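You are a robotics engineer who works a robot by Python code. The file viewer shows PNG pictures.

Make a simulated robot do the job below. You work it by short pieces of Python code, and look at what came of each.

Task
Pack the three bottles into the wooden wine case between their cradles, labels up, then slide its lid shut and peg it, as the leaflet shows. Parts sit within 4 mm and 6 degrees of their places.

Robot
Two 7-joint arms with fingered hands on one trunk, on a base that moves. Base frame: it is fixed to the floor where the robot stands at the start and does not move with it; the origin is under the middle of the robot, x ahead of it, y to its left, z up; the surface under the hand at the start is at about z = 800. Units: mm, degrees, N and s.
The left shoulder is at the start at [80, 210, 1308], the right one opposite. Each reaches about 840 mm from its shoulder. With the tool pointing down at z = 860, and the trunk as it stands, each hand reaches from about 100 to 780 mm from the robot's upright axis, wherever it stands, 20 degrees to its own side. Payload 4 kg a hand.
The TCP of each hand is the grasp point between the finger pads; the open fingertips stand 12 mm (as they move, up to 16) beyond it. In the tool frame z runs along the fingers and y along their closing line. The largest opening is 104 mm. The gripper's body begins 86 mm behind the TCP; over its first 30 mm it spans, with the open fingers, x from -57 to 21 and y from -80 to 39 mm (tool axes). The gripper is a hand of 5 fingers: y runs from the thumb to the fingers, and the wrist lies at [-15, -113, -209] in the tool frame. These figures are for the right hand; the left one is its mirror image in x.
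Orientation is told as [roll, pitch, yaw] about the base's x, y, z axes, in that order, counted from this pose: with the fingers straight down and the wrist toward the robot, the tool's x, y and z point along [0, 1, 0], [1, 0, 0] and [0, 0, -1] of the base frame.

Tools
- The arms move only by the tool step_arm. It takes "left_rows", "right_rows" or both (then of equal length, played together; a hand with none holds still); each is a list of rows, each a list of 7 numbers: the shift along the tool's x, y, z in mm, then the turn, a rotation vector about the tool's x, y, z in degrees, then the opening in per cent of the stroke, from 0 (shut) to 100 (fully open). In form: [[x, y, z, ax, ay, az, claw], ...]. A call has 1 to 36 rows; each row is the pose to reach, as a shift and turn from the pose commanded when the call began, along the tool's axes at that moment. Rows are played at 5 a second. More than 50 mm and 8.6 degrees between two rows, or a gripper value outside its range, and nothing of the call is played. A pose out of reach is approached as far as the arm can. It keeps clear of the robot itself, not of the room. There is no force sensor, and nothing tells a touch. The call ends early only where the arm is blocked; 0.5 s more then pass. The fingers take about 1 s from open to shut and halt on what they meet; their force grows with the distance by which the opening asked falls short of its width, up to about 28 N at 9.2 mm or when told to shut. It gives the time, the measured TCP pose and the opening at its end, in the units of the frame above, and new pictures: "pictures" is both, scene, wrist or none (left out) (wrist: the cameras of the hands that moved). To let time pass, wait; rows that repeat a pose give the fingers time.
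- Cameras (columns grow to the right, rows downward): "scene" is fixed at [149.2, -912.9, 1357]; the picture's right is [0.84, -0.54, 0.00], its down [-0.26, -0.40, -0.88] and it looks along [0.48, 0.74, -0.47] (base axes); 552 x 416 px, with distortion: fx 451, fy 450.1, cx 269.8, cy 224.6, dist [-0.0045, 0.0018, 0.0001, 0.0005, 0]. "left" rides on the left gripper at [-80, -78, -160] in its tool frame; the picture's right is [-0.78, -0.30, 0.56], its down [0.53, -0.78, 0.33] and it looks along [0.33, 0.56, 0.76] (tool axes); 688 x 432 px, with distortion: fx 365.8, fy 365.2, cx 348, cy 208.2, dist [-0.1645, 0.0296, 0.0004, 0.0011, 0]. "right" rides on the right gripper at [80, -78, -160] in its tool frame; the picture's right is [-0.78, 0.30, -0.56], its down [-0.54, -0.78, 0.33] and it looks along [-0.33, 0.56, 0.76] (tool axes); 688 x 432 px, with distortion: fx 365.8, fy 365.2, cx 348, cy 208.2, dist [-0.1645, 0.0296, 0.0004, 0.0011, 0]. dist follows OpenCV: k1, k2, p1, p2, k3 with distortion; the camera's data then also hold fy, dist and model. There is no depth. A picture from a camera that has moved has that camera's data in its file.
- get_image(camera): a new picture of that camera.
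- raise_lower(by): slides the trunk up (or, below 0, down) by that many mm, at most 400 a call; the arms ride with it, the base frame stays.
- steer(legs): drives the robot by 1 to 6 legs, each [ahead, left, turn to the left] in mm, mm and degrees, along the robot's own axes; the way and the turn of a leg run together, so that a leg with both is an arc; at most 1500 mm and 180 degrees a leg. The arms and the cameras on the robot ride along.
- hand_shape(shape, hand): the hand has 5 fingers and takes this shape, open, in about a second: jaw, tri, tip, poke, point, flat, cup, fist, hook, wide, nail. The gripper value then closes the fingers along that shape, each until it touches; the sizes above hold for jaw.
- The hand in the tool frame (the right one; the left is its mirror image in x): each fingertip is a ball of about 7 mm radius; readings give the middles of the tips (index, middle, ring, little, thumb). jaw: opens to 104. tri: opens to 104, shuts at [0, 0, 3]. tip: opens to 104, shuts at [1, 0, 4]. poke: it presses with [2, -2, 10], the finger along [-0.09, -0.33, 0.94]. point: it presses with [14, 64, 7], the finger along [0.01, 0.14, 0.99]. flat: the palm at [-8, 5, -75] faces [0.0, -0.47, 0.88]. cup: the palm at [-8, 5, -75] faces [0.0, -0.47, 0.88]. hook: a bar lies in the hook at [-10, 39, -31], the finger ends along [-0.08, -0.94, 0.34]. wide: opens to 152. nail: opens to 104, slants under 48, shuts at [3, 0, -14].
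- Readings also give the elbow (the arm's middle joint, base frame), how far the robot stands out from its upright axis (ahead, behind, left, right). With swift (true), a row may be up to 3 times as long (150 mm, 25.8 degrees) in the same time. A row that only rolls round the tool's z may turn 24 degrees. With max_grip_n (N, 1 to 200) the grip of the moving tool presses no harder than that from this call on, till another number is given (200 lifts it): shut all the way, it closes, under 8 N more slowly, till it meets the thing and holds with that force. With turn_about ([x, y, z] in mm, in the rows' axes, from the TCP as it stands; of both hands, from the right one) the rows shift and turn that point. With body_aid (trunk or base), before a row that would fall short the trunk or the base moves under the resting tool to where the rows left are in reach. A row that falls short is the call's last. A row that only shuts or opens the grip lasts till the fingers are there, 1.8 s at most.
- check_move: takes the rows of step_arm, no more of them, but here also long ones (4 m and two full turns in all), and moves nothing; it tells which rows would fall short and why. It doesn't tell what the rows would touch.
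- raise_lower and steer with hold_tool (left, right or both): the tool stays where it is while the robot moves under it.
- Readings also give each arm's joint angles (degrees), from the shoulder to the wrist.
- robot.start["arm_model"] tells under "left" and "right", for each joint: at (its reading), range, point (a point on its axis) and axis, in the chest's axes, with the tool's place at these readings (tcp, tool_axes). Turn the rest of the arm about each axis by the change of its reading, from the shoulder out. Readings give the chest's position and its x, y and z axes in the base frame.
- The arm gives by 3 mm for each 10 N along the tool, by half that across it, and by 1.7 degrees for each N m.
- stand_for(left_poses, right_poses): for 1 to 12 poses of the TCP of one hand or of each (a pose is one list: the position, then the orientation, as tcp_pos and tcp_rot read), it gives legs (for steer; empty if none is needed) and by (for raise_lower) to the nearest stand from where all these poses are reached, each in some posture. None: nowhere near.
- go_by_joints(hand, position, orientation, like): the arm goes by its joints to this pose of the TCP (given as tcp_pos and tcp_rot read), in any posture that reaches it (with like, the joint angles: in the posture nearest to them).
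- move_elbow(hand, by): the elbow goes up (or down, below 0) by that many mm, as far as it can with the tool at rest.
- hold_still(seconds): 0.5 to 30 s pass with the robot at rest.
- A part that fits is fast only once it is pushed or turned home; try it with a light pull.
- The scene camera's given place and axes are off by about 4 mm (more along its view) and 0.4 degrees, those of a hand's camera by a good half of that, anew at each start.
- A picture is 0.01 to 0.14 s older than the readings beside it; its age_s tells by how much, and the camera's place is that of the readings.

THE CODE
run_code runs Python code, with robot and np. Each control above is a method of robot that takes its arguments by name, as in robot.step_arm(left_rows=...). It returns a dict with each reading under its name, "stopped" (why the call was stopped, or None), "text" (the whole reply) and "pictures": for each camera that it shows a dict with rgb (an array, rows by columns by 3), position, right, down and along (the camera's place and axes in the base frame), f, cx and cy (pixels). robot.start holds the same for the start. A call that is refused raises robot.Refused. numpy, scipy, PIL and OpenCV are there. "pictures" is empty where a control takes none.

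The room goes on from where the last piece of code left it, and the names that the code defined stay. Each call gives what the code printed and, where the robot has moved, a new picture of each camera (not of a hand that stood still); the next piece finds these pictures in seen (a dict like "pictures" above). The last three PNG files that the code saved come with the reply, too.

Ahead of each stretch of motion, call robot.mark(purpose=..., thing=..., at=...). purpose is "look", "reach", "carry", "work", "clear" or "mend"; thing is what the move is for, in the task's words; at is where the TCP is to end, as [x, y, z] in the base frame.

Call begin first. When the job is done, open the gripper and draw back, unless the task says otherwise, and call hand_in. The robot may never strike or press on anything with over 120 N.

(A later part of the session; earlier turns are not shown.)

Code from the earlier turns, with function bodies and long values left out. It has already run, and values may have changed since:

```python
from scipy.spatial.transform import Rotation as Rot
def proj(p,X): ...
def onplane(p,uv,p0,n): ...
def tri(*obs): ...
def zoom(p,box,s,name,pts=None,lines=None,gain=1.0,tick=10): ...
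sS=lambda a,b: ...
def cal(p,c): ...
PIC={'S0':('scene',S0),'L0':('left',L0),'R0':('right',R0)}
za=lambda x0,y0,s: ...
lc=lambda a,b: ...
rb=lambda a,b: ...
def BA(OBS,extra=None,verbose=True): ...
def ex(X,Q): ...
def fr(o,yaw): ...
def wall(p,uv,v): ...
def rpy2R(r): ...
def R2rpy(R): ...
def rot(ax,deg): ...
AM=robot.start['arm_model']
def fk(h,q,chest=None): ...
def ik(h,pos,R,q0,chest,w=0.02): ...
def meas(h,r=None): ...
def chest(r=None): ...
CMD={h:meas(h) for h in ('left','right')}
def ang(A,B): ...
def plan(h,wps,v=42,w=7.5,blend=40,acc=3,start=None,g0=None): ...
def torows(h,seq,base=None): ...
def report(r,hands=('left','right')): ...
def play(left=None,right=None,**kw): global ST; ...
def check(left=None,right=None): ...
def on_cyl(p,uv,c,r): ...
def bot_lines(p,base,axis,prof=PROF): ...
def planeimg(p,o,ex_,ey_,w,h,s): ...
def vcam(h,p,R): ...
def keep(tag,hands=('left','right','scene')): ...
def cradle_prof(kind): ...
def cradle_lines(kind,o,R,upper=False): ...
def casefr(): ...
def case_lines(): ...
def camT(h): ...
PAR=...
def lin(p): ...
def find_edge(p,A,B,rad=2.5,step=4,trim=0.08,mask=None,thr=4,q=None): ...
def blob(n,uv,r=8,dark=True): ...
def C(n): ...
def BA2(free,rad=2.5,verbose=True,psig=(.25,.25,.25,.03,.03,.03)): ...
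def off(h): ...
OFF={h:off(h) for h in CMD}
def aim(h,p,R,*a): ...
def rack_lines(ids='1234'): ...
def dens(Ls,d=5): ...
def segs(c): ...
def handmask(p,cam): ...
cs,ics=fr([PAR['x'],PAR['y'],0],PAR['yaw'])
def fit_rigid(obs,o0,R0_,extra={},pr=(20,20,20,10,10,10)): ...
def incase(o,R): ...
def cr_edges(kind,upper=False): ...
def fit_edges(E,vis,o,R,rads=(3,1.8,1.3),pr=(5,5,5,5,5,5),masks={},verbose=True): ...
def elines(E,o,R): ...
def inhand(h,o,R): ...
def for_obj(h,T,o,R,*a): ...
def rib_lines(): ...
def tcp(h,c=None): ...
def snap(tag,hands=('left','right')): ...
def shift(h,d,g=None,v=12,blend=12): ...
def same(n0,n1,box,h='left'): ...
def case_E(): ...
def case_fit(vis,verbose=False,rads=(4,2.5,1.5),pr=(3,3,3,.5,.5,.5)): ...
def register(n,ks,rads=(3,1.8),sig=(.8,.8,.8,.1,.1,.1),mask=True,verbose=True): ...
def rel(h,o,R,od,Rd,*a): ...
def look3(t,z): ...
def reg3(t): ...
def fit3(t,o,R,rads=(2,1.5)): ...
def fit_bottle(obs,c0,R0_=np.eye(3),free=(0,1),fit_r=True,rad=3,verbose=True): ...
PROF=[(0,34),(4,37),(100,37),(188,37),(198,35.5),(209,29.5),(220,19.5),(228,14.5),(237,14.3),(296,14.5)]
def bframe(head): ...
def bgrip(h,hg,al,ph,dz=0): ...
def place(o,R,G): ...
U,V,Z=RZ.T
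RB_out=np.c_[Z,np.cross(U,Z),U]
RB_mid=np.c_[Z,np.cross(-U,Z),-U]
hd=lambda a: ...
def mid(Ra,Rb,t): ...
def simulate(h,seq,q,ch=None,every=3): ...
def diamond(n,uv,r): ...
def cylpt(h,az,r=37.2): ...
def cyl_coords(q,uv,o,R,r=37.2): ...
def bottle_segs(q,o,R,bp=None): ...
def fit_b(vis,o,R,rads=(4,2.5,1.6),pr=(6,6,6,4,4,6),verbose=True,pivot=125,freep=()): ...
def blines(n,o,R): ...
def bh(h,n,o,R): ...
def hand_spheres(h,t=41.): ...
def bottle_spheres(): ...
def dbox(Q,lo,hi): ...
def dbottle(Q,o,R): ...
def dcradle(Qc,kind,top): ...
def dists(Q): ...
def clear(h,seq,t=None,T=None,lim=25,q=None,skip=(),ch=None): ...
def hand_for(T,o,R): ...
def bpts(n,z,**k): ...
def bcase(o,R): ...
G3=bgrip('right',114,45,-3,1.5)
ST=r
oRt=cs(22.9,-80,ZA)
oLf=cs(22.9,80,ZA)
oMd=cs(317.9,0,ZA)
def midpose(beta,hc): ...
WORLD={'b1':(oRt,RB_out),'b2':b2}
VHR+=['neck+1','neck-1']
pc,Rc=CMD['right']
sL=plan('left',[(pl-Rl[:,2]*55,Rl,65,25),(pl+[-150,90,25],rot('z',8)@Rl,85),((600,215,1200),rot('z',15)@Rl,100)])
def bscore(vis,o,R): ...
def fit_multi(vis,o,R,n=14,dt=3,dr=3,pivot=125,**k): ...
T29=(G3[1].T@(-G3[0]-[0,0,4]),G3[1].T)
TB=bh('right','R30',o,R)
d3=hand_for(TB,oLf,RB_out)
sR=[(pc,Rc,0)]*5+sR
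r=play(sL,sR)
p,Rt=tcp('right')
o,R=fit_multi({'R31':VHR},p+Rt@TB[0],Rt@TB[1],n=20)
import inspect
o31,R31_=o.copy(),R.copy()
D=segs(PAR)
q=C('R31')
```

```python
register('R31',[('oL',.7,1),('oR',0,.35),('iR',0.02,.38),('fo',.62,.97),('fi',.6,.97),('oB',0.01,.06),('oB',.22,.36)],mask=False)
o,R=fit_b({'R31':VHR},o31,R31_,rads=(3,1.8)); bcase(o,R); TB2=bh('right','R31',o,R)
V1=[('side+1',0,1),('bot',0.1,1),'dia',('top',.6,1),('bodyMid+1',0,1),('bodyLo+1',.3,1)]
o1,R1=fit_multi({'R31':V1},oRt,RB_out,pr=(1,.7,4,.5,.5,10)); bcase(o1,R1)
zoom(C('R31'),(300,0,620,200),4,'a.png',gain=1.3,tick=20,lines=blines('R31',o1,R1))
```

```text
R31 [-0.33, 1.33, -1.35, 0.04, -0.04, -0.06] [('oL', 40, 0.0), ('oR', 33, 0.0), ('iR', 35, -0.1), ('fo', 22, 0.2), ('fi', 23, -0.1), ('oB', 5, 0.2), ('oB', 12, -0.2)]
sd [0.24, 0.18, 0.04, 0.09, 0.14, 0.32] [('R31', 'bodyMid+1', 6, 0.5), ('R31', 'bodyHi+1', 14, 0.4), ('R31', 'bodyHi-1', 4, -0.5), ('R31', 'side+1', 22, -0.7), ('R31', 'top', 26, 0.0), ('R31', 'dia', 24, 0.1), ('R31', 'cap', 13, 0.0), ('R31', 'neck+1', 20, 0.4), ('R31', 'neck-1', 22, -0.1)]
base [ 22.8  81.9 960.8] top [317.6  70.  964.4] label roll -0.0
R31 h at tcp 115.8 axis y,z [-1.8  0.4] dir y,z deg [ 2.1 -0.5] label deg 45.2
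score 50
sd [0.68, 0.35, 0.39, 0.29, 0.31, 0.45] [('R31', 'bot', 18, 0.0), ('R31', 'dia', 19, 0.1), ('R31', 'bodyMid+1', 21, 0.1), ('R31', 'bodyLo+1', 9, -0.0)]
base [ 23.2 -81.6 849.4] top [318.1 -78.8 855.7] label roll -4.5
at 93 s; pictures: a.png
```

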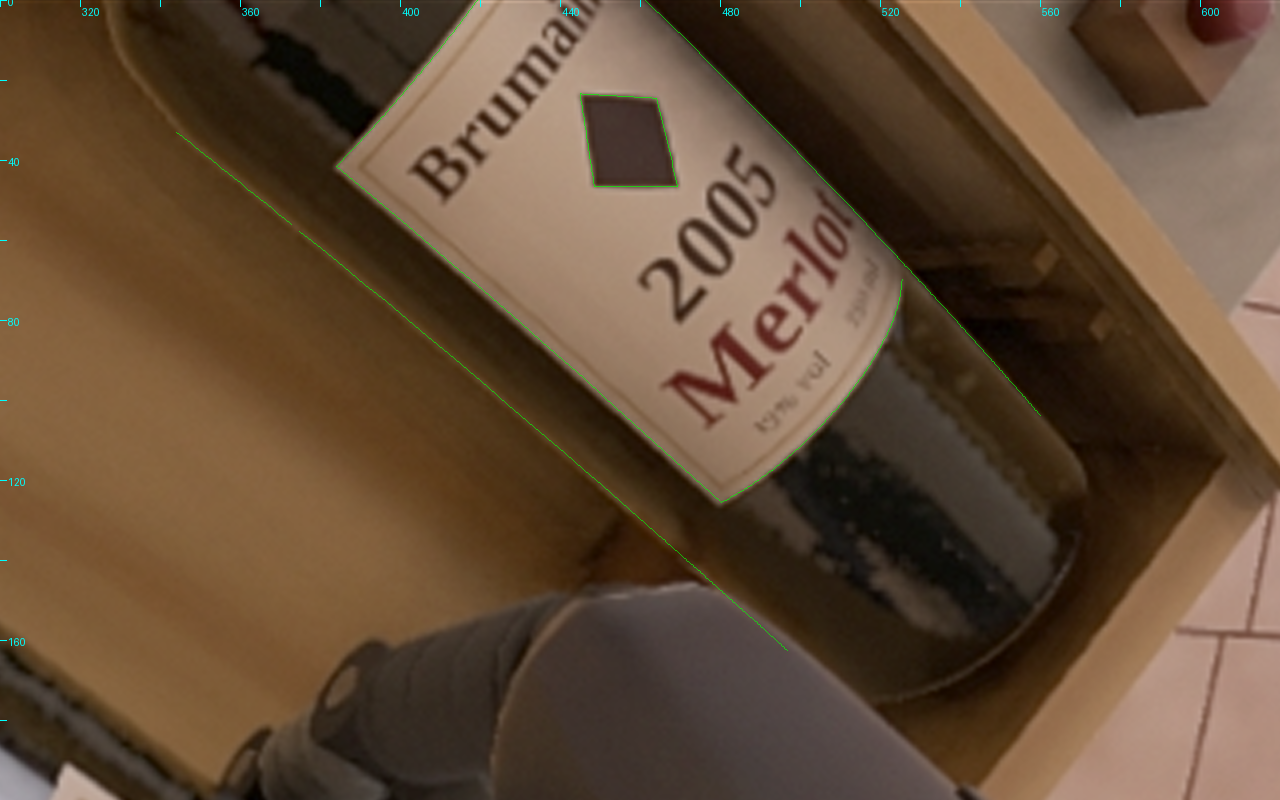

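```python
WORLD['b1']=(o1,R1)
w1=rel('right',o,R,oLf-V*2+[0,0,88],RB_out,0,14)
w2=rel('right',o,R,oLf-V*2+[0,0,34],RB_out,0,16)
s=plan('right',[w1,w2],v=16,blend=10)
clear('right',s,t=37,T=TB2,q=np.array(ST['right_joints']) if 'right_joints' in ST else None)
print([k for k in ST.keys()])
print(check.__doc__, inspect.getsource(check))
```

```text
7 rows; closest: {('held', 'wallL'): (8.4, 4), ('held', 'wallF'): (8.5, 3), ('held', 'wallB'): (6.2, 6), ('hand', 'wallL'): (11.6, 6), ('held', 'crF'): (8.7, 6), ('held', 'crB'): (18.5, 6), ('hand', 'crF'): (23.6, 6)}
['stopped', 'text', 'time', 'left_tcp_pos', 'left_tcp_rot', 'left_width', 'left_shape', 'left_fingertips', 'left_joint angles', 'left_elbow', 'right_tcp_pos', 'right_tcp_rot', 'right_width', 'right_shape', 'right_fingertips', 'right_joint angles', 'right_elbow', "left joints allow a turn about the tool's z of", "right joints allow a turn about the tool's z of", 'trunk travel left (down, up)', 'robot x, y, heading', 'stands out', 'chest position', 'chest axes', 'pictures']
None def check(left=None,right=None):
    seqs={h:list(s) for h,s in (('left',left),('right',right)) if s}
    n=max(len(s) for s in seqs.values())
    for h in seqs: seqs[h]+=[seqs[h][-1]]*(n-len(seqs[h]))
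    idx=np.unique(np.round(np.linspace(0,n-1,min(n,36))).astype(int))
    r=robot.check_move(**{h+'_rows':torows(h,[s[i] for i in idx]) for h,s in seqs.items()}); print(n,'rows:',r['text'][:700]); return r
at 93 s; pictures: none, as the robot has not moved
```

```python
check(right=s)
robot.mark(purpose='carry',thing='second bottle',at=rel('right',o,R,oLf,RB_out)[0].round(0).tolist())
play(right=s); snap('32',('right',))
o,R=place(*tcp('right',PIC['R32'][1]),TB2)
o,R=fit_b({'R32':VHR},o,R,rads=(4,2.5,1.8)); bcase(o,R); bh('right','R32',o,R)
D=segs(PAR)
zoom(C('R32'),(0,0,688,432),2,'a.png',gain=1.3,tick=20,lines=[np.array(D[k]) for k in ['oL','oR','oB','iL','iR','fi','fo']]+blines('R32',o,R))
```

```text
7 rows: every row is in reach
right fingertips at the last pose, as now bent (base frame): [[662.0, -35.0, 854.0], [646.0, -37.0, 854.0], [629.0, -44.0, 855.0], [615.0, -52.0, 866.0], [648.0, 19.0, 911.0]]
t 94.6 stopped None
right [651.3  -8.7 886.2] [  1.6  45.4 -79.9] w 60.8 err [-1.1  1.3  0.8] [0.02, -0.05, -0.17] q [-25.7  29.1   6.9  72.4   4.7 -98.4 101.1] elb [365.6, -173.0, 1032.9]
sd [0.24, 0.23, 0.04, 0.11, 0.14, 0.39] [('R32', 'bodyHi+1', 6, 0.9), ('R32', 'bodyHi-1', 6, -0.1), ('R32', 'side+1', 22, -0.8), ('R32', 'top', 27, 0.1), ('R32', 'dia', 30, 0.1), ('R32', 'cap', 13, -0.0), ('R32', 'neck+1', 17, 0.1), ('R32', 'neck-1', 21, 0.3)]
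base [ 23.2  76.4 884.4] top [318.1  76.5 888.7] label roll -0.1
R32 h at tcp 116.0 axis y,z [0.3 0.6] dir y,z deg [ 1.4 -0.8] label deg 45.3
at 95 s; pictures: scene, right, a.png
```

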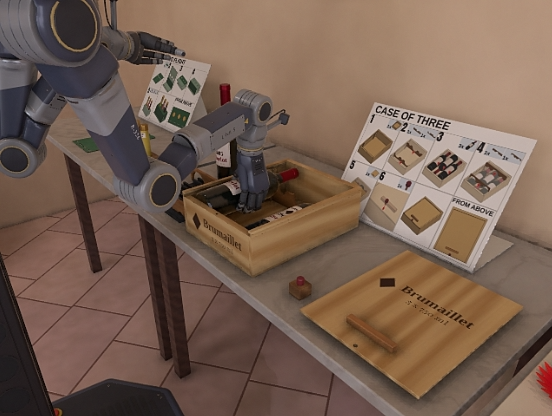

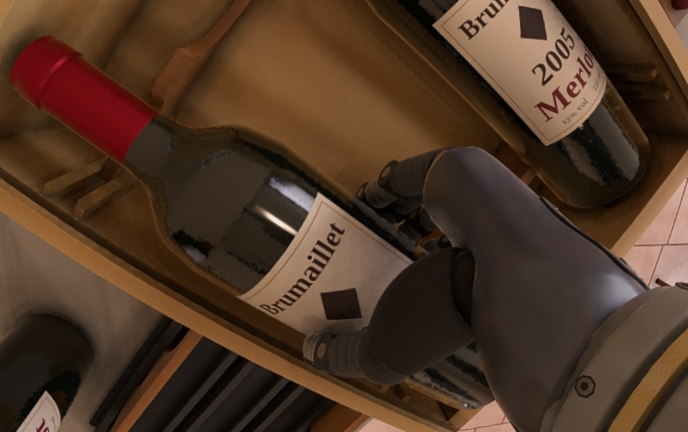

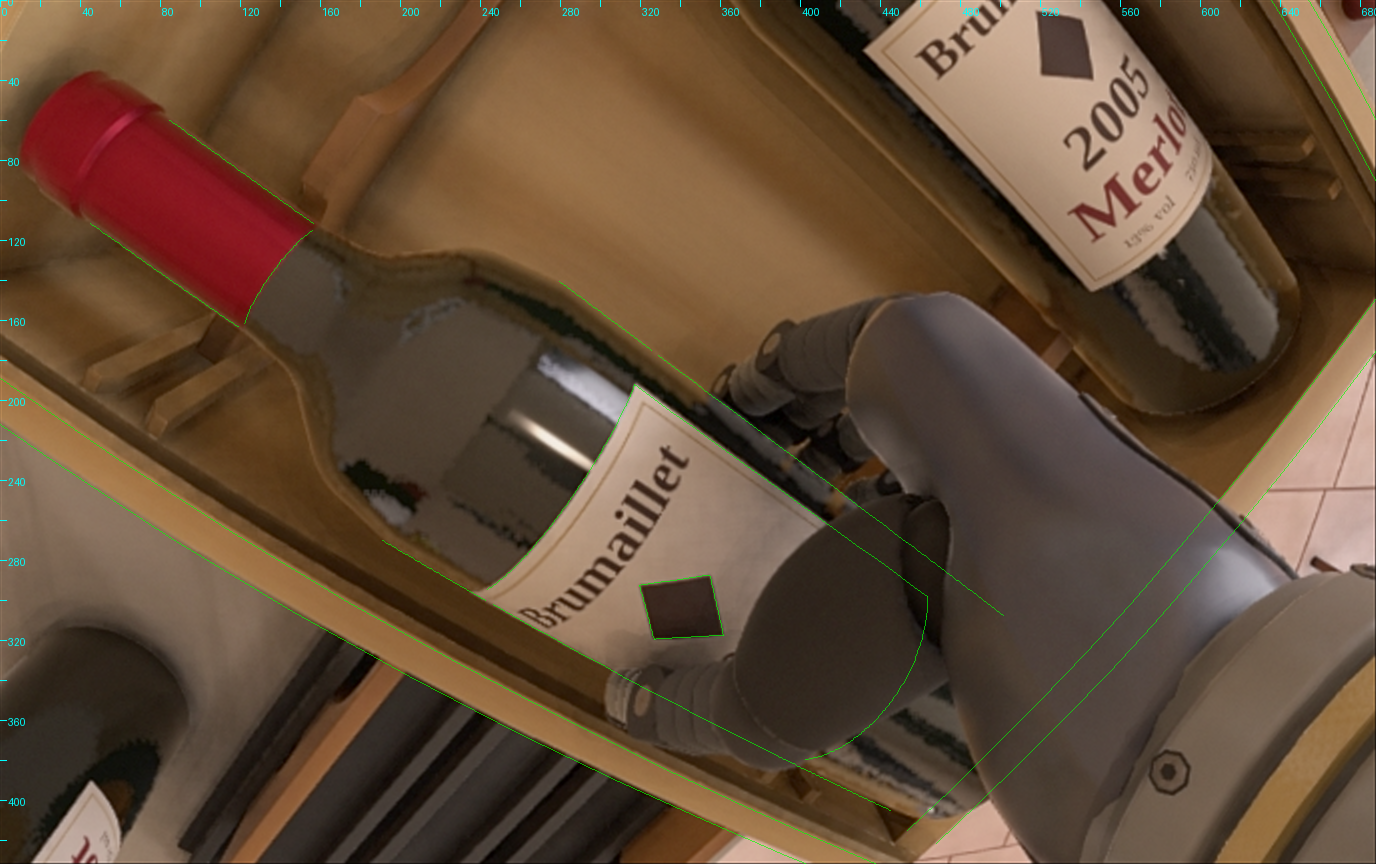

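```python
q=C('R32')
for k in ['oL','iL','oR','iR','fi','fo']:
    A,B=D[k]; print(k,[(round(t,2),proj(q,np.array([A+t*(B-A)]))[0].round(0).tolist()) for t in np.linspace(0,1,11) if -20<proj(q,np.array([A+t*(B-A)]))[0][0]<700 and -20<proj(q,np.array([A+t*(B-A)]))[0][1]<450])
register('R32',[('oL',.25,.85),('fo',.58,.85),('fi',.55,.85),('oR',0.1,.25),('iR',.1,.25),'rbL0','rbL1','rbL2','rbL3','rfR0','rfR3'],mask=False)
o,R=fit_b({'R32':VHR},o,R,rads=(3,1.8)); bcase(o,R); TB2=bh('right','R32',o,R)
o1b,R1b=fit_multi({'R32':V1},o1,R1,pr=(1,.7,4,.5,.5,10),n=5); bcase(o1b,R1b)
```

```text
oL [(np.float64(0.1), [424.0, 440.0]), (np.float64(0.2), [385.0, 425.0]), (np.float64(0.3), [341.0, 405.0]), (np.float64(0.4), [290.0, 382.0]), (np.float64(0.5), [233.0, 353.0]), (np.float64(0.6), [170.0, 319.0]), (np.float64(0.7), [104.0, 281.0]), (np.float64(0.8), [38.0, 238.0])]
iL [(np.float64(0.0), [468.0, 444.0]), (np.float64(0.1), [436.0, 431.0]), (np.float64(0.2), [400.0, 416.0]), (np.float64(0.3), [358.0, 397.0]), (np.float64(0.4), [310.0, 374.0]), (np.float64(0.5), [257.0, 346.0]), (np.float64(0.6), [197.0, 314.0]), (np.float64(0.7), [134.0, 277.0]), (np.float64(0.8), [69.0, 236.0]), (np.float64(0.9), [6.0, 193.0])]
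oR [(np.float64(0.2), [693.0, 69.0]), (np.float64(0.3), [667.0, 21.0])]
iR [(np.float64(0.2), [686.0, 86.0]), (np.float64(0.3), [661.0, 41.0]), (np.float64(0.4), [630.0, -8.0])]
fi [(np.float64(0.0), [454.0, 415.0]), (np.float64(0.1), [478.0, 393.0]), (np.float64(0.2), [502.0, 368.0]), (np.float64(0.3), [527.0, 343.0]), (np.float64(0.4), [552.0, 317.0]), (np.float64(0.5), [576.0, 290.0]), (np.float64(0.6), [600.0, 262.0]), (np.float64(0.7), [624.0, 234.0]), (np.float64(0.8), [646.0, 205.0]), (np.float64(0.9), [667.0, 177.0]), (np.float64(1.0), [688.0, 150.0])]
fo [(np.float64(0.0), [468.0, 422.0]), (np.float64(0.1), [491.0, 400.0]), (np.float64(0.2), [515.0, 377.0]), (np.float64(0.3), [539.0, 352.0]), (np.float64(0.4), [563.0, 327.0]), (np.float64(0.5), [587.0, 300.0]), (np.float64(0.6), [611.0, 274.0]), (np.float64(0.7), [633.0, 246.0]), (np.float64(0.8), [655.0, 219.0]), (np.float64(0.9), [676.0, 192.0]), (np.float64(1.0), [696.0, 165.0])]
R32 [0.0, 1.33, 0.87, 0.05, -0.02, -0.02] [('oL', 60, 0.0), ('fo', 16, 0.3), ('fi', 21, -0.2), ('iR', 3, -0.1), ('rbL0', 6, -0.2), ('rbL1', 10, 0.2), ('rbL2', 8, -0.2), ('rbL3', 9, 0.3), ('rfR0', 3, -0.1), ('rfR3', 6, -0.1)]
sd [0.24, 0.19, 0.05, 0.09, 0.14, 0.32] [('R32', 'bodyMid+1', 4, -0.6), ('R32', 'bodyHi+1', 11, 0.9), ('R32', 'bodyHi-1', 7, 0.0), ('R32', 'side+1', 22, -0.7), ('R32', 'top', 23, 0.0), ('R32', 'dia', 29, 0.1), ('R32', 'cap', 13, -0.0), ('R32', 'neck+1', 17, 0.1), ('R32', 'neck-1', 21, 0.2)]
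base [ 22.   77.1 884.3] top [317.   77.8 888.3] label roll 0.3
R32 h at tcp 117.2 axis y,z [-0.2  1.4] dir y,z deg [ 1.4 -0.7] label deg 45.7
score 50
sd [0.54, 0.36, 0.41, 0.28, 0.25, 0.41] [('R32', 'bot', 16, 0.0), ('R32', 'dia', 26, 0.1), ('R32', 'bodyMid+1', 22, 0.0), ('R32', 'bodyLo+1', 11, 0.0)]
base [ 23.7 -81.7 849.4] top [318.5 -77.5 857.6] label roll -4.3
at 95 s; pictures: none, as the robot has not moved
```

```python
Rd=rot(U,1.0)@RB_out if 'rot' in globals() else None
```

```text
at 95 s; pictures: none, as the robot has not moved
```

```python
Rd=rot(U,1.0)@RB_out
w1=rel('right',o,R,oLf+[0,0,14]-V*.5,Rd,0,12)
w2=rel('right',o,R,oLf+[0,0,-1.5],Rd,0,6)
s=plan('right',[w1,w2],v=12,blend=8)
clear('right',s,t=37,lim=12)
play(right=s); snap('33',('right',))
o,R=place(*tcp('right',PIC['R33'][1]),TB2)
o,R=fit_b({'R33':VHR},o,R,rads=(4,2.5,1.8)); bcase(o,R); bh('right','R33',o,R)
zoom(C('R33'),(0,0,688,432),2,'a.png',gain=1.3,tick=20,lines=[np.array(D[k]) for k in ['oL','oR','oB','iL','iR','fi','fo']]+blines('R33',o,R))
print(ST['right_fingertips'])
```

```text
6 rows; closest: {('hand', 'wallL'): (9.5, 5), ('hand', 'floor'): (4.0, 5), ('hand', 'table'): (9.5, 5)}
t 96.0 stopped None
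right [652.3  -6.5 852.2] [  0.1  46.9 -80.9] w 60.9 err [-0.6  0.7  3. ] [0.1, 0.28, 0.04] q [-25.1  28.6   7.6  66.2   6.  -92.8  99.6] elb [361.6, -175.4, 1035.1]
sd [0.25, 0.18, 0.05, 0.09, 0.14, 0.3] [('R33', 'bodyMid+1', 6, 0.1), ('R33', 'bodyHi+1', 9, -0.3), ('R33', 'bodyHi-1', 7, 0.4), ('R33', 'side+1', 23, -0.5), ('R33', 'top', 24, 0.0), ('R33', 'dia', 30, 0.1), ('R33', 'cap', 13, -0.0), ('R33', 'neck+1', 19, -0.0), ('R33', 'neck-1', 19, 0.2)]
base [ 23.3  75.  855.9] top [318.1  79.1 848.3] label roll -0.8
R33 h at tcp 116.0 axis y,z [ 0.5 -0.2] dir y,z deg [1.7 0.5] label deg 46.0
[[6.6, 40.9, 3.5], [-11.7, 40.8, 4.2], [-28.4, 42.6, -0.2], [-42.5, 39.1, -12.6], [-1.0, -38.7, 3.6]]
at 96 s; pictures: scene, right, a.png
```

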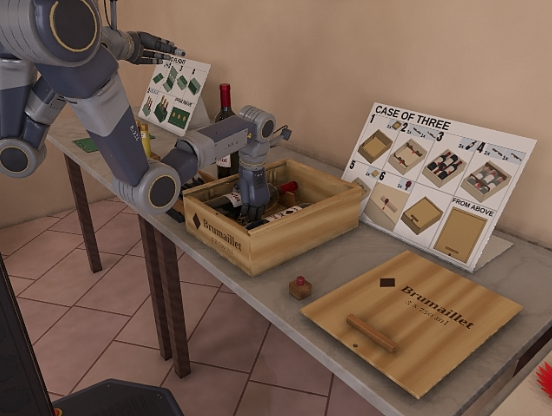

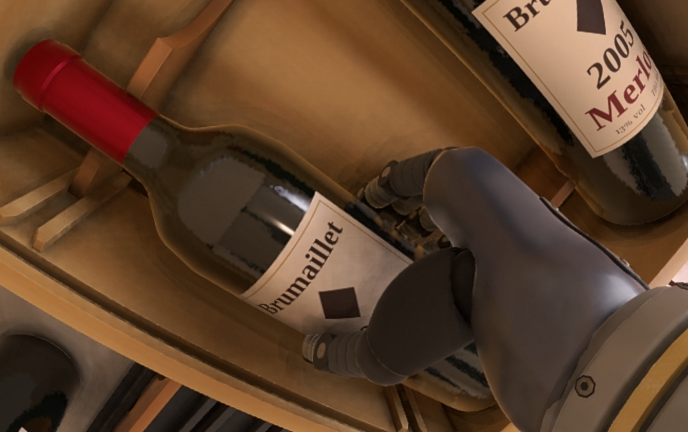

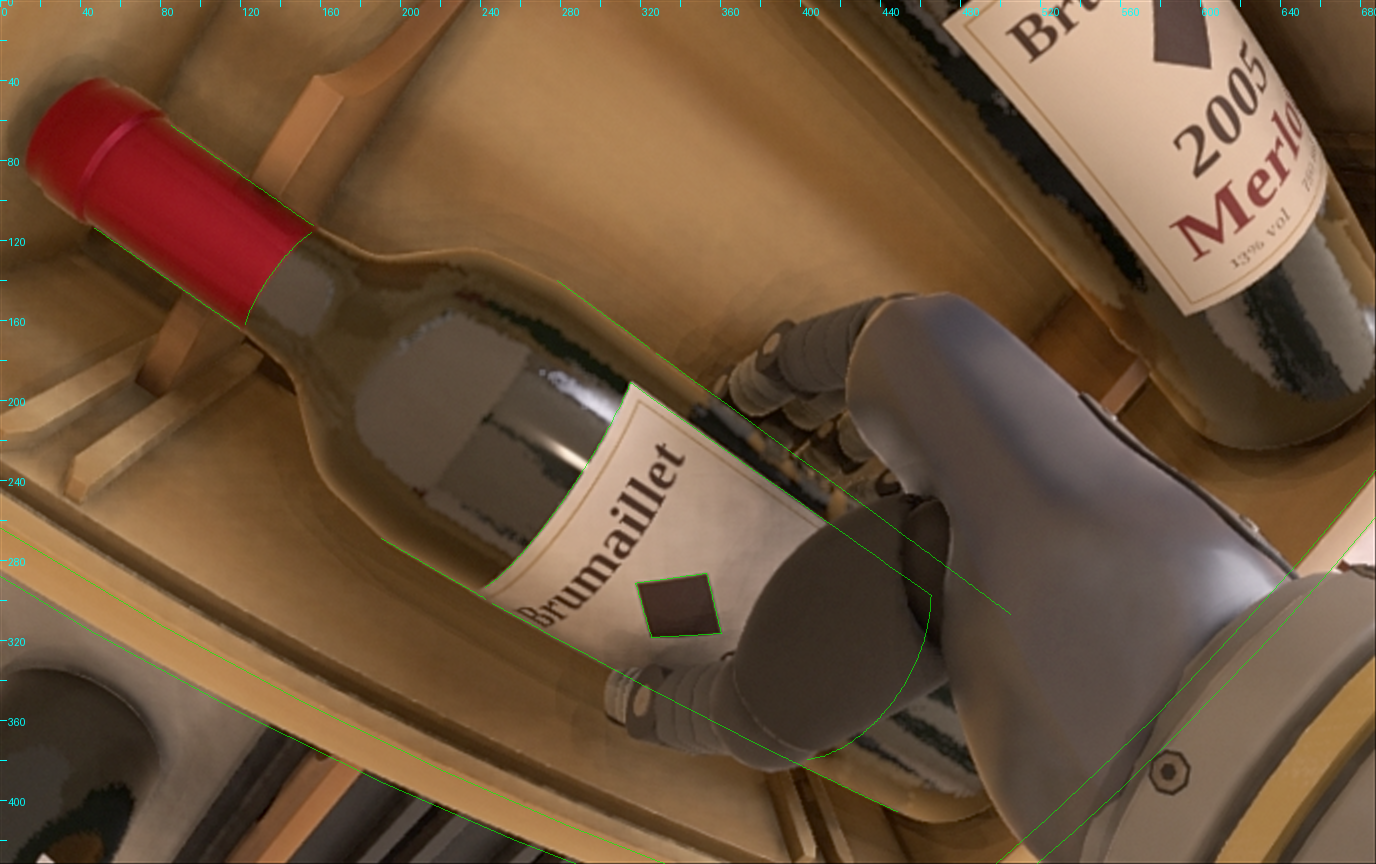

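```python
register('R33',[('oL',.3,.8),('fo',.72,.85),('fi',.68,.85),'rbL0','rbL1','rbL2','rbL3'],mask=False)
o,R=fit_b({'R33':VHR},o,R,rads=(3,1.8)); bcase(o,R); bh('right','R33',o,R)
for hh in (44,116,251): print(hh,ics(o+hh*R[:,2]).round(1))
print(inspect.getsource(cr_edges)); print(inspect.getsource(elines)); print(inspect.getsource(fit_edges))
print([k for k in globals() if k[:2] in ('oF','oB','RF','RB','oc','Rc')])
```

```text
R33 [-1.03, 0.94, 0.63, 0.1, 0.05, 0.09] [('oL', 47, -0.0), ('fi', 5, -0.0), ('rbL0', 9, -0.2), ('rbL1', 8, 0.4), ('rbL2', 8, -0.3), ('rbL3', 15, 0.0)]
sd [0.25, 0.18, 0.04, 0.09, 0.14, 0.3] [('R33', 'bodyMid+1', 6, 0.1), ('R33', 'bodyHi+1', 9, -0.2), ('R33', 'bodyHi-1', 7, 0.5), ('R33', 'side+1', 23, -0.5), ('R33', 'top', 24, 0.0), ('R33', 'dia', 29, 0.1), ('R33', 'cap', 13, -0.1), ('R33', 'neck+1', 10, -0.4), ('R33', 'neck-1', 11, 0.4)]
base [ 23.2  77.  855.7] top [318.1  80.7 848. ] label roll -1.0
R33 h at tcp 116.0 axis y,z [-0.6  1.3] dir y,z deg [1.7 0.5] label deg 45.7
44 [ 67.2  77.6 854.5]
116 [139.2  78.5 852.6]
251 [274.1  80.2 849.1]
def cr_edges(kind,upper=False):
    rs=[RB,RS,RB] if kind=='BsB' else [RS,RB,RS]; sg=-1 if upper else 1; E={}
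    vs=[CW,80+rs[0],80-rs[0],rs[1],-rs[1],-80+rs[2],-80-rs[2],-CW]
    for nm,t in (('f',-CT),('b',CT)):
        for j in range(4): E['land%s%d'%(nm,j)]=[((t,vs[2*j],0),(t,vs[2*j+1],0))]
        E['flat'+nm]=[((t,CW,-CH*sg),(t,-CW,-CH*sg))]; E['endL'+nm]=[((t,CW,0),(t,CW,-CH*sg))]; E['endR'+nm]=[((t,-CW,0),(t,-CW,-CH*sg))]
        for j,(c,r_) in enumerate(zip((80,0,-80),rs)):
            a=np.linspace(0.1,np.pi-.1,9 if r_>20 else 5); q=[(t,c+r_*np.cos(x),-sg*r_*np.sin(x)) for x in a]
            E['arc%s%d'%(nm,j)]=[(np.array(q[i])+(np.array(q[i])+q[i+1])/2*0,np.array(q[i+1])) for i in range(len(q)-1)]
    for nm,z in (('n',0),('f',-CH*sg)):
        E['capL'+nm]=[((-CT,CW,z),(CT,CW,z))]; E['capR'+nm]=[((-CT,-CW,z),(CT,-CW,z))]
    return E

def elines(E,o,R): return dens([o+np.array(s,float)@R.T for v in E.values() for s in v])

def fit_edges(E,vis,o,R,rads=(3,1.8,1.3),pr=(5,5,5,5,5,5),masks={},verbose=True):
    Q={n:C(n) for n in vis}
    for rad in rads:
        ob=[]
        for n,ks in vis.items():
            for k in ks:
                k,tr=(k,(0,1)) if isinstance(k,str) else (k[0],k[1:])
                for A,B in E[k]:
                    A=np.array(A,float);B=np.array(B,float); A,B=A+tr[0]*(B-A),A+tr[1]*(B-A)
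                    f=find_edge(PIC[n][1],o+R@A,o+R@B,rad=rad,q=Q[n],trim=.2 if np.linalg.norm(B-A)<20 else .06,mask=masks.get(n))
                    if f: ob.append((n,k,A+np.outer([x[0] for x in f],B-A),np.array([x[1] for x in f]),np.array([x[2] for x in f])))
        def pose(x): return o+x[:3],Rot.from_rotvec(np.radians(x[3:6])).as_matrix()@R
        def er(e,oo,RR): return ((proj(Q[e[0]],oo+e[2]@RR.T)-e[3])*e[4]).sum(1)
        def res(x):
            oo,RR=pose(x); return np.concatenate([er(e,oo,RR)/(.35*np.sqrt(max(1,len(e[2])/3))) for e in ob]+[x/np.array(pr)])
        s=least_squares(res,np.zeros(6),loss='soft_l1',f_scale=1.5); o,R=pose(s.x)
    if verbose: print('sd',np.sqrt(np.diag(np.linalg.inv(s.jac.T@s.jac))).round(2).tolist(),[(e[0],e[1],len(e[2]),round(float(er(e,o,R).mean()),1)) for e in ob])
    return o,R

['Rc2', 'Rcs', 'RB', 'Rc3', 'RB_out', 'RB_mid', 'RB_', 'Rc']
at 96 s; pictures: none, as the robot has not moved
```

```python
WORLD['b3']=(oLf,RB_out)
p0,R0=CMD['right']; zt=R0[:,2]
s_open=[(p0+V*.8+Z*1.0,R0,70),(p0+V*.8+Z*1.0,R0,70)]
s=plan('right',[(p0+V*.8+Z*1.5-zt*8,R0,76,10),(p0-zt*45+Z*8,R0,77,20),(p0-zt*60+Z*80,R0,77,35)],v=30,blend=15,start=(p0+V*.8+Z,R0),g0=70)
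clear('right',s_open+s,lim=15,q=np.array(ST['right_joint angles']))
for k in ['b2']: print(WORLD[k])
```

```text
9 rows; closest: {('hand', 'table'): (5.5, 1), ('hand', 'floor'): (-0.0, 1), ('hand', 'wallL'): (4.0, 0), ('hand', 'b3'): (-1.6, 1)}
(array([740.7, 234.1, 802.8]), array([[-1. ,  0.2,  0. ],
       [-0.2, -1. ,  0. ],
       [-0. ,  0. ,  1. ]]))
at 96 s; pictures: none, as the robot has not moved
```

```python
robot.mark(purpose='clear',thing='second bottle',at=(p0-zt*60+Z*80).round(0).tolist())
play(right=s_open+s); snap('34',('right',))
o3,R3=fit_multi({'R34':[('side+1',0,1),('bot',0.1,1),'dia',('top',0,1),'cap','neck+1','neck-1']},oLf,RB_out,pr=(1,.7,4,.5,.5,10),n=8); bcase(o3,R3)
zoom(C('R34'),(0,0,688,432),2,'a.png',gain=1.3,tick=20,lines=[np.array(D[k]) for k in ['oL','oR','oB','iL','iR','fi','fo']]+blines('R34',o3,R3)+blines('R34',o1,R1))
```

```text
t 98.3 stopped None
right [658.3 -50.4 972.2] [  0.2  46.8 -80.9] w 80.8 err [-1.2  0.   1.9] [0.01, 0.2, -0.04] q [ -20.4   34.9    8.6   81.1    5.2 -114.7   96.3] elb [397.8, -175.7, 1048.5]
score 96
sd [0.19, 0.24, 0.07, 0.11, 0.13, 0.47] [('R34', 'side+1', 29, -0.6), ('R34', 'bot', 20, 0.0), ('R34', 'dia', 17, 0.2), ('R34', 'top', 22, 0.1), ('R34', 'cap', 10, -0.1), ('R34', 'neck+1', 9, 0.2), ('R34', 'neck-1', 10, 0.0)]
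base [ 23.6  77.9 850.8] top [318.6  81.7 846.8] label roll -1.4
at 98 s; pictures: scene, right, a.png
```

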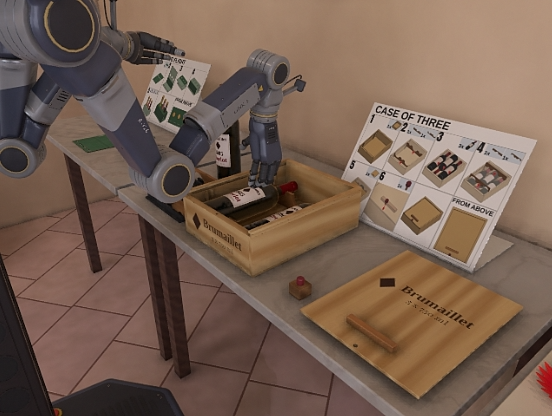

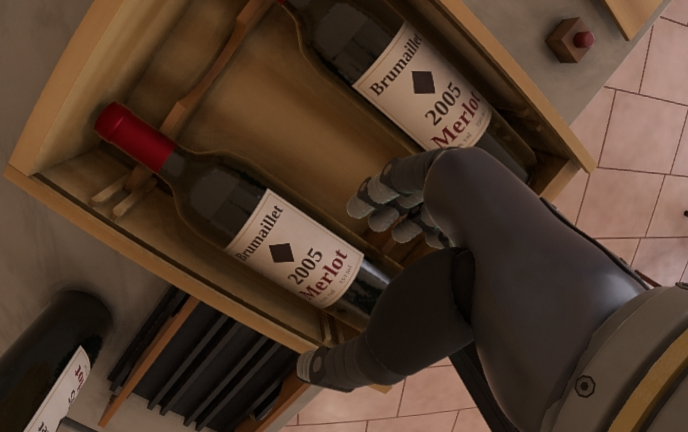

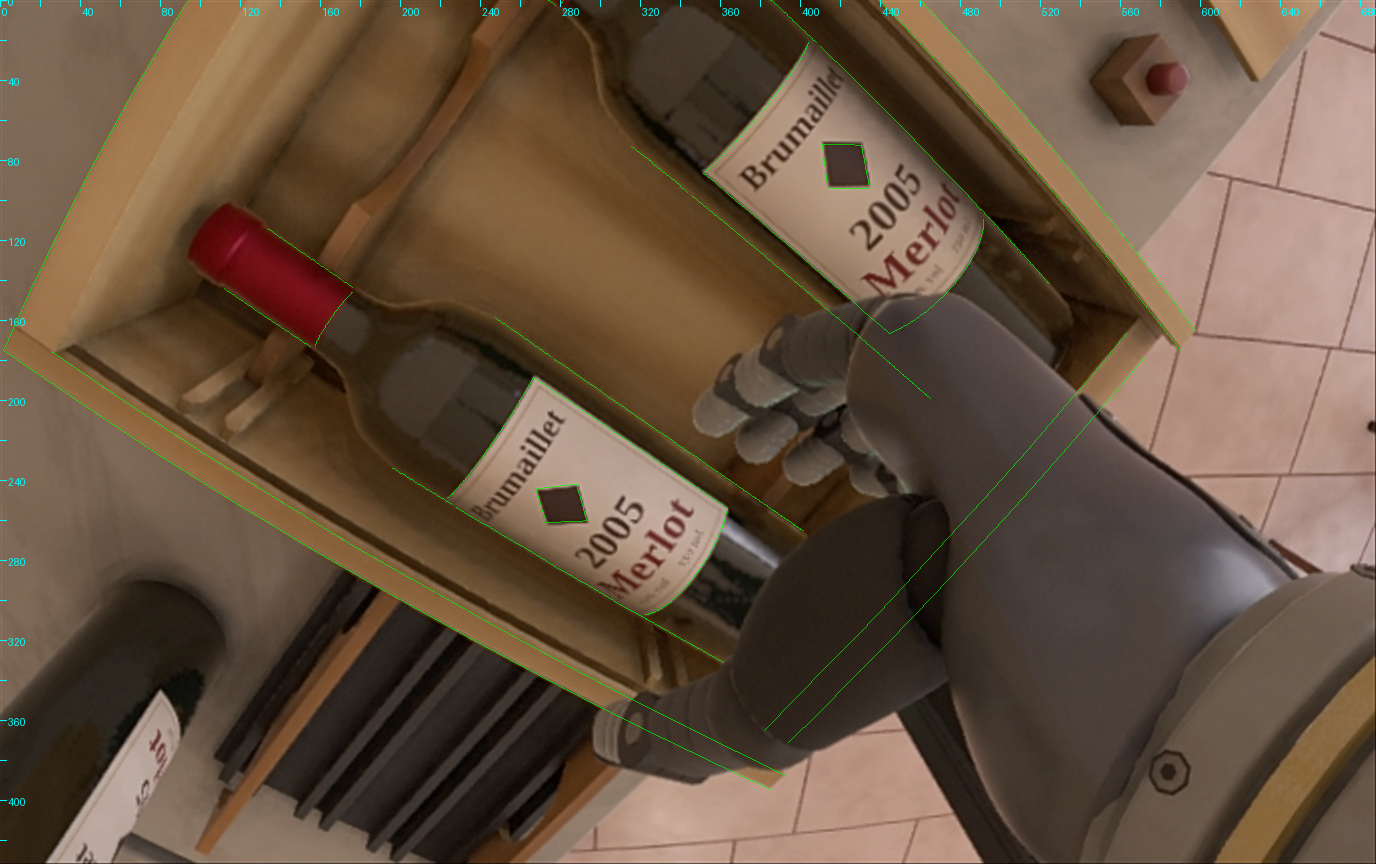

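```python
for h in ('left','right'): print(h,np.array(AM[h]['range']).round(0).tolist())
print(ST['text'])
print(OFF)
b2=WORLD['b2']; print(b2[0],b2[1].round(3))
print(PROF)
```

```text
left [[-107.0, 107.0], [-66.0, 124.0], [-147.0, 147.0], [2.0, 147.0], [-164.0, 164.0], [-115.0, 115.0], [-172.0, 172.0]]
right [[-107.0, 107.0], [-66.0, 124.0], [-147.0, 147.0], [2.0, 147.0], [-164.0, 164.0], [-115.0, 115.0], [-172.0, 172.0]]
time: 98.3
left_tcp_pos: [598.4, 214.9, 1203.6]
left_tcp_rot: [-73.8, -0.7, 81.2]
left_width: 99.0
left_shape: jaw
left_fingertips: [[-5.5, 59.1, 2.6], [11.1, 59.4, 4.6], [27.8, 58.9, -0.2], [41.5, 55.3, -17.9], [0.0, -58.9, 1.6]]
left_joint angles: [-5.2, -6.6, -18.3, 143.3, -54.8, -74.7, 112.8]
left_elbow: [197.6, 202.6, 1011.3]
right_tcp_pos: [658.3, -50.4, 972.2]
right_tcp_rot: [0.2, 46.8, -80.9]
right_width: 80.8
right_shape: jaw
right_fingertips: [[5.7, 46.8, 4.8], [-11.2, 47.0, 3.5], [-28.6, 48.0, 0.1], [-42.4, 48.1, -14.6], [0.0, -48.3, 2.3]]
right_joint angles: [-20.4, 34.9, 8.6, 81.1, 5.2, -114.7, 96.3]
right_elbow: [397.8, -175.7, 1048.5]
right joints allow a turn about the tool's z of: [0.0, -250.0]
trunk travel left (down, up): [-683.0, 157.0]
robot x, y, heading: [169.7, -20.3, -0.1]
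stands out: [528.0, 270.0, 317.0, 293.0]
chest position: [173.4, -19.6, 1307.3]
chest axes: [[1.0, -0.0033, -0.0019], [0.0033, 1.0, -0.0003], [0.0019, 0.0003, 1.0]]
{'left': (array([-1.2, -0.4,  0.6]), array([[1., 0., 0.],
       [0., 1., 0.],
       [0., 0., 1.]])), 'right': (array([-0.3,  1.4, -1.2]), array([[ 1.,  0.,  0.],
       [-0.,  1., -0.],
       [-0.,  0.,  1.]]))}
[740.7 234.1 802.8] [[-1.   0.2  0. ]
 [-0.2 -1.   0. ]
 [-0.   0.   1. ]]
[(0, 34), (4, 37), (100, 37), (188, 37), (198, 35.5), (209, 29.5), (220, 19.5), (228, 14.5), (237, 14.3), (296, 14.5)]
at 98 s; pictures: none, as the robot has not moved
```

```python
def chz(dz,dx=0,dy=0):
    c,Rc_=chest(); return c+np.array([dx,dy,dz]),Rc_
def iks(h,p,R,ch,n=30,seed=0):
    rng=np.random.default_rng(seed); rg=np.array(AM[h]['range']); out=[]
    for i in range(n):
        q,e=ik(h,p,R,rng.uniform(rg[:,0],rg[:,1])*.7+np.array([0,10,0,30,0,0,0]),ch,w=.005)
        if e<1: out.append(q)
    return out
om,Rm=midpose(22,17)
print(ics(om),ics(om+295*Rm[:,2]))
for hg,al,ph in ((120,2,6),(118,0,3),(118,0,0),(125,0,3),(120,6,3)):
    G=bgrip('left',hg,al,ph); pg,Rg=place(*b2,G); print(hg,al,ph,pg.round(),R2rpy(Rg).round(1))
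    q,e=ik('left',pg,Rg,np.array([-20,0,0,100,90,70,-10.]),chz(-60)); print(q.round(),round(e,1))
    clear('left',[(pg-Rg[:,2]*d,Rg,100) for d in (50,25,0)],q=q,ch=chz(-60),lim=30)
    pm,Rmh=place(om,Rm,G); q,e=ik('left',pm,Rmh,q,chz(-60)); print('  mid',pm.round(),R2rpy(Rmh).round(1),q.round(),round(e,1))
    clear('left',[(pm,Rmh,60)],t=41,lim=15,skip=('b2',)); clear('left',[(pm,Rmh,60)],t=45,lim=15,skip=('b2',))
```

```text
[307.4  -0.  842.2] [ 33.9  -0.  952.7]
120 2 6 [741. 234. 923.] [-84.   0.  99.]
[-19.   7.   1.  76.  92.  64.   2.] 0.0
3 rows; closest: {('hand', 'wallL'): (11.8, 2), ('hand', 'wallF'): (18.8, 0), ('hand', 'c4'): (22.7, 2), ('arm', 'wallL'): (13.3, 2), ('arm', 'wallF'): (20.4, 0), ('hand', 'b2'): (13.9, 2)}
  mid [718. -78. 887.] [-16.    1.9 -83.3] [-30.  68.  71.  29. 154.  89. 101.] 0.0
1 rows; closest: {('hand', 'b1'): (2.1, 0), ('hand', 'b3'): (7.4, 0)}
1 rows; closest: {('hand', 'b1'): (-0.8, 0), ('hand', 'b3'): (4.6, 0)}
118 0 3 [741. 234. 921.] [-87.   0. 101.]
[-19.   9.   0.  72.  89.  67.   8.] 0.0
3 rows; closest: {('hand', 'wallL'): (-0.7, 0), ('hand', 'wallF'): (3.3, 0), ('hand', 'c4'): (15.8, 2), ('hand', 'c1'): (19.6, 1), ('arm', 'wallL'): (0.8, 0), ('arm', 'wallF'): (4.9, 0), ('arm', 'c1'): (21.6, 1), ('hand', 'b2'): (13.9, 2)}
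  mid [720. -78. 886.] [-19.    0.  -82.5] [-27.  69.  72.  23. 155.  88. 103.] 0.0
1 rows; closest: {('hand', 'b1'): (2.2, 0), ('hand', 'b3'): (6.1, 0)}
1 rows; closest: {('hand', 'b1'): (-0.8, 0), ('hand', 'b3'): (3.1, 0)}
118 0 0 [741. 234. 921.] [-90.   0. 101.]
[-19.   9.  -0.  69.  85.  68.  13.] 0.0
3 rows; closest: {('hand', 'wallL'): (-1.3, 0), ('hand', 'wallF'): (-0.7, 0), ('hand', 'c4'): (10.8, 2), ('hand', 'c1'): (7.3, 1), ('arm', 'wallL'): (0.1, 0), ('arm', 'wallF'): (0.8, 0), ('arm', 'c1'): (9.4, 1), ('hand', 'b2'): (14.0, 2)}
  mid [720. -78. 886.] [-22.    0.  -82.5] [-22.  70.  71.  15. 154.  87. 106.] 0.0
1 rows; closest: {('hand', 'b1'): (1.9, 0), ('hand', 'b3'): (6.2, 0)}
1 rows; closest: {('hand', 'b1'): (-1.1, 0), ('hand', 'b3'): (3.2, 0)}
125 0 3 [741. 234. 928.] [-87.   0. 101.]
[-19.   8.   0.  73.  89.  67.   6.] 0.0
3 rows; closest: {('hand', 'wallL'): (1.0, 0), ('hand', 'wallF'): (6.7, 0), ('hand', 'c4'): (22.6, 2), ('hand', 'c1'): (26.6, 1), ('arm', 'wallL'): (2.5, 0), ('arm', 'wallF'): (8.3, 0), ('hand', 'b2'): (13.9, 2), ('arm', 'c1'): (28.6, 1)}
  mid [713. -79. 889.] [-19.    0.  -82.5] [-29.  69.  73.  28. 155.  90. 102.] 0.0
1 rows; closest: {('hand', 'b1'): (3.2, 0), ('hand', 'b3'): (7.9, 0)}
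1 rows; closest: {('hand', 'b1'): (-0.1, 0), ('hand', 'b3'): (5.0, 0)}
120 6 3 [741. 234. 923.] [-87.   0.  95.]
[-18.   5.   1.  76.  87.  59.   7.] 0.0
3 rows; closest: {('hand', 'wallL'): (23.9, 2), ('hand', 'wallF'): (28.0, 1), ('hand', 'c4'): (17.4, 2), ('hand', 'c1'): (21.6, 1), ('arm', 'wallL'): (25.4, 2), ('hand', 'b2'): (13.9, 2), ('arm', 'wallF'): (29.5, 1), ('arm', 'c1'): (23.7, 2)}
  mid [718. -78. 887.] [-19.1   5.6 -84.8] [-25.  71.  69.  17. 151.  87. 107.] 0.0
1 rows; closest: {('hand', 'b1'): (-0.3, 0), ('hand', 'b3'): (9.2, 0)}
1 rows; closest: {('hand', 'b1'): (-3.0, 0), ('hand', 'b3'): (6.7, 0)}
at 98 s; pictures: none, as the robot has not moved
```

```python
WORLD['b1']=(oRt,RB_out); WORLD['b3']=(oLf,RB_out)
for hg,ph,dz in ((272,8,0),(272,8,-3),(275,8,-3),(275,5,-3),(277,4,-3),(274,12,-2),(270,14,-2)):
    GA=bgrip('right',hg,0,ph,dz); pa,Ra=place(oMd,RB_mid,GA); print(hg,ph,dz,ics(pa).round(1),R2rpy(Ra).round())
    for t in (21.4,25): clear('right',[(pa,Ra,30)],t=t,lim=8,skip=('b2',))
om,Rm=midpose(24,15); print(ics(om),ics(om+295*Rm[:,2]))
GB=bgrip('left',121,2,6); pB,RBh=place(om,Rm,GB)
GA=bgrip('right',275,0,8,-3); pA,RA=place(om,Rm,GA)
def hh(pl,Rl,tl,pr,Rr,tr):
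    A=hand_spheres('left',tl); B=hand_spheres('right',tr); a=A[:,:3]@Rl.T+pl; b=B[:,:3]@Rr.T+pr
    d=np.linalg.norm(a[:,None]-b[None],axis=2)-A[:,3][:,None]-B[:,3][None]; i,j=np.unravel_index(d.argmin(),d.shape); return round(d.min(),1),A[i,:3].round().tolist(),B[j,:3].round().tolist()
print(hh(pB,RBh,41,pA,RA,21.4),hh(pB,RBh,41,pA,RA,35))
clear('left',[(pB,RBh,60)],t=41,lim=15,skip=('b2',)); clear('left',[(pB,RBh,60)],t=44,lim=15,skip=('b2',))
for dz in (-60,-100,-140):
    q,e=ik('left',pB,RBh,np.array([-30,60,60,50,150,89,100.]),chz(dz)); print(dz,'L',q.round(),round(e,1),fk('left',q,chz(dz))[2][3].round())
    for P_,R_ in ((pA,RA),place(oMd,RB_mid,GA)):
        S=iks('right',P_,R_,chz(dz),n=10); 
        print('   R',[s_.round().tolist() for s_ in S[:6]])
```

```text
272 8 0 [ 45.9   0.  851.3] [-8.  0. 97.]
1 rows; closest: {('hand', 'wallF'): (6.5, 0), ('hand', 'crF'): (-4.0, 0), ('hand', 'b3'): (2.2, 0)}
1 rows; closest: {('hand', 'wallF'): (6.5, 0), ('hand', 'crF'): (-4.0, 0), ('hand', 'b1'): (6.3, 0), ('hand', 'b3'): (-0.4, 0)}
272 8 -3 [ 45.9   0.  854.3] [-8.  0. 97.]
1 rows; closest: {('hand', 'wallF'): (6.8, 0), ('hand', 'crF'): (-2.3, 0), ('hand', 'b3'): (3.5, 0)}
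1 rows; closest: {('hand', 'wallF'): (6.8, 0), ('hand', 'crF'): (-2.3, 0), ('hand', 'b1'): (7.3, 0), ('hand', 'b3'): (0.8, 0)}
275 8 -3 [ 42.9   0.  854.3] [-8.  0. 97.]
1 rows; closest: {('hand', 'wallF'): (3.9, 0), ('hand', 'crF'): (-3.3, 0), ('hand', 'b3'): (3.5, 0)}
1 rows; closest: {('hand', 'wallF'): (3.9, 0), ('hand', 'crF'): (-3.3, 0), ('hand', 'b1'): (7.3, 0), ('hand', 'b3'): (0.8, 0)}
275 5 -3 [ 42.9   0.  854.3] [-5.  0. 97.]
1 rows; closest: {('hand', 'wallF'): (6.4, 0), ('hand', 'crF'): (-4.8, 0), ('hand', 'b3'): (3.3, 0)}
1 rows; closest: {('hand', 'wallF'): (6.4, 0), ('hand', 'crF'): (-4.8, 0), ('hand', 'b1'): (7.4, 0), ('hand', 'b3'): (0.6, 0)}
277 4 -3 [ 40.9   0.  854.3] [-4.  0. 97.]
1 rows; closest: {('hand', 'wallF'): (5.3, 0), ('hand', 'crF'): (-5.2, 0), ('hand', 'b3'): (3.2, 0)}
1 rows; closest: {('hand', 'wallF'): (5.3, 0), ('hand', 'crF'): (-5.2, 0), ('hand', 'b1'): (7.4, 0), ('hand', 'b3'): (0.6, 0)}
274 12 -2 [ 43.9   0.  853.3] [-12.   0.  97.]
1 rows; closest: {('hand', 'wallF'): (1.3, 0), ('hand', 'crF'): (-2.3, 0), ('hand', 'b3'): (3.3, 0)}
1 rows; closest: {('hand', 'wallF'): (1.3, 0), ('hand', 'crF'): (-2.3, 0), ('hand', 'b1'): (6.8, 0), ('hand', 'b3'): (0.7, 0)}
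270 14 -2 [ 47.9   0.  853.3] [-14.   0.  97.]
1 rows; closest: {('hand', 'wallF'): (3.6, 0), ('hand', 'crF'): (-4.0, 0), ('hand', 'b3'): (3.4, 0)}
1 rows; closest: {('hand', 'wallF'): (3.6, 0), ('hand', 'crF'): (-4.0, 0), ('hand', 'b1'): (6.8, 0), ('hand', 'b3'): (0.8, 0)}
[306.6   0.  842. ] [ 37.1   0.  962. ]
(np.float64(43.6), [-80.0, -78.0, -166.0], [-42.0, 22.0, -88.0]) (np.float64(43.6), [-80.0, -78.0, -166.0], [-42.0, 22.0, -88.0])
1 rows; closest: {('hand', 'b1'): (5.9, 0), ('hand', 'b3'): (10.2, 0)}
1 rows; closest: {('hand', 'b1'): (3.5, 0), ('hand', 'b3'): (8.2, 0)}
-60 L [-28.  69.  67.  26. 158.  90. 104.] 0.0 [ 486.   43. 1130.]
   R [[17.0, 112.0, -147.0, 82.0, 6.0, 54.0, 85.0], [16.0, 40.0, -31.0, 82.0, -114.0, 115.0, 126.0], [16.0, 40.0, -31.0, 82.0, 66.0, -115.0, -54.0], [16.0, 40.0, -31.0, 82.0, -114.0, 115.0, 126.0], [16.0, 40.0, -31.0, 82.0, -114.0, 115.0, 126.0], [-26.0, 112.0, 147.0, 82.0, 70.0, 79.0, 51.0]]
   R [[25.0, 100.0, -147.0, 97.0, 17.0, 15.0, 48.0], [-58.0, 24.0, 70.0, 97.0, -164.0, 110.0, 75.0], [-30.0, 13.0, 31.0, 97.0, 32.0, -104.0, -92.0], [-26.0, 12.0, 26.0, 97.0, -147.0, 104.0, 89.0], [-7.0, 11.0, 4.0, 97.0, -142.0, 101.0, 93.0], [12.0, 12.0, -17.0, 97.0, 41.0, -99.0, -85.0]]
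-100 L [-31.  71.  66.  32. 157.  96. 105.] 0.0 [ 483.   31. 1103.]
   R [[17.0, 119.0, -147.0, 84.0, 9.0, 57.0, 86.0], [19.0, 46.0, -36.0, 84.0, -106.0, 115.0, 133.0], [19.0, 46.0, -36.0, 84.0, 74.0, -115.0, -47.0], [19.0, 46.0, -36.0, 84.0, -106.0, 115.0, 133.0], [19.0, 46.0, -36.0, 84.0, -106.0, 115.0, 133.0], [-28.0, 117.0, 143.0, 84.0, 69.0, 83.0, 54.0]]
   R [[24.0, 109.0, -147.0, 102.0, 21.0, 17.0, 48.0], [-48.0, 23.0, 55.0, 102.0, -159.0, 115.0, 84.0], [-32.0, 17.0, 34.0, 102.0, 30.0, -112.0, -89.0], [-22.0, 16.0, 22.0, 102.0, -146.0, 110.0, 94.0], [-6.0, 15.0, 3.0, 102.0, -141.0, 107.0, 98.0], [-47.0, 22.0, 55.0, 102.0, 22.0, -115.0, -96.0]]
-140 L [-32.  74.  66.  35. 156. 100. 107.] 0.0 [ 483.   22. 1078.]
   R [[19.0, 124.0, -144.0, 84.0, 8.0, 61.0, 90.0], [21.0, 53.0, -39.0, 84.0, -98.0, 115.0, 139.0], [21.0, 53.0, -39.0, 84.0, 82.0, -115.0, -41.0], [21.0, 53.0, -39.0, 84.0, -98.0, 115.0, 139.0], [21.0, 53.0, -39.0, 84.0, -98.0, 115.0, 139.0], [-32.0, 121.0, 137.0, 84.0, 69.0, 89.0, 56.0]]
   R [[24.0, 117.0, -147.0, 105.0, 25.0, 21.0, 50.0], [-13.0, 20.0, 11.0, 105.0, -142.0, 115.0, 101.0], [-13.0, 20.0, 11.0, 105.0, 38.0, -115.0, -79.0], [-13.0, 20.0, 11.0, 105.0, -142.0, 115.0, 101.0], [-6.0, 19.0, 3.0, 105.0, -139.0, 113.0, 103.0], [-13.0, 20.0, 11.0, 105.0, 38.0, -115.0, -79.0]]
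at 98 s; pictures: none, as the robot has not moved
```

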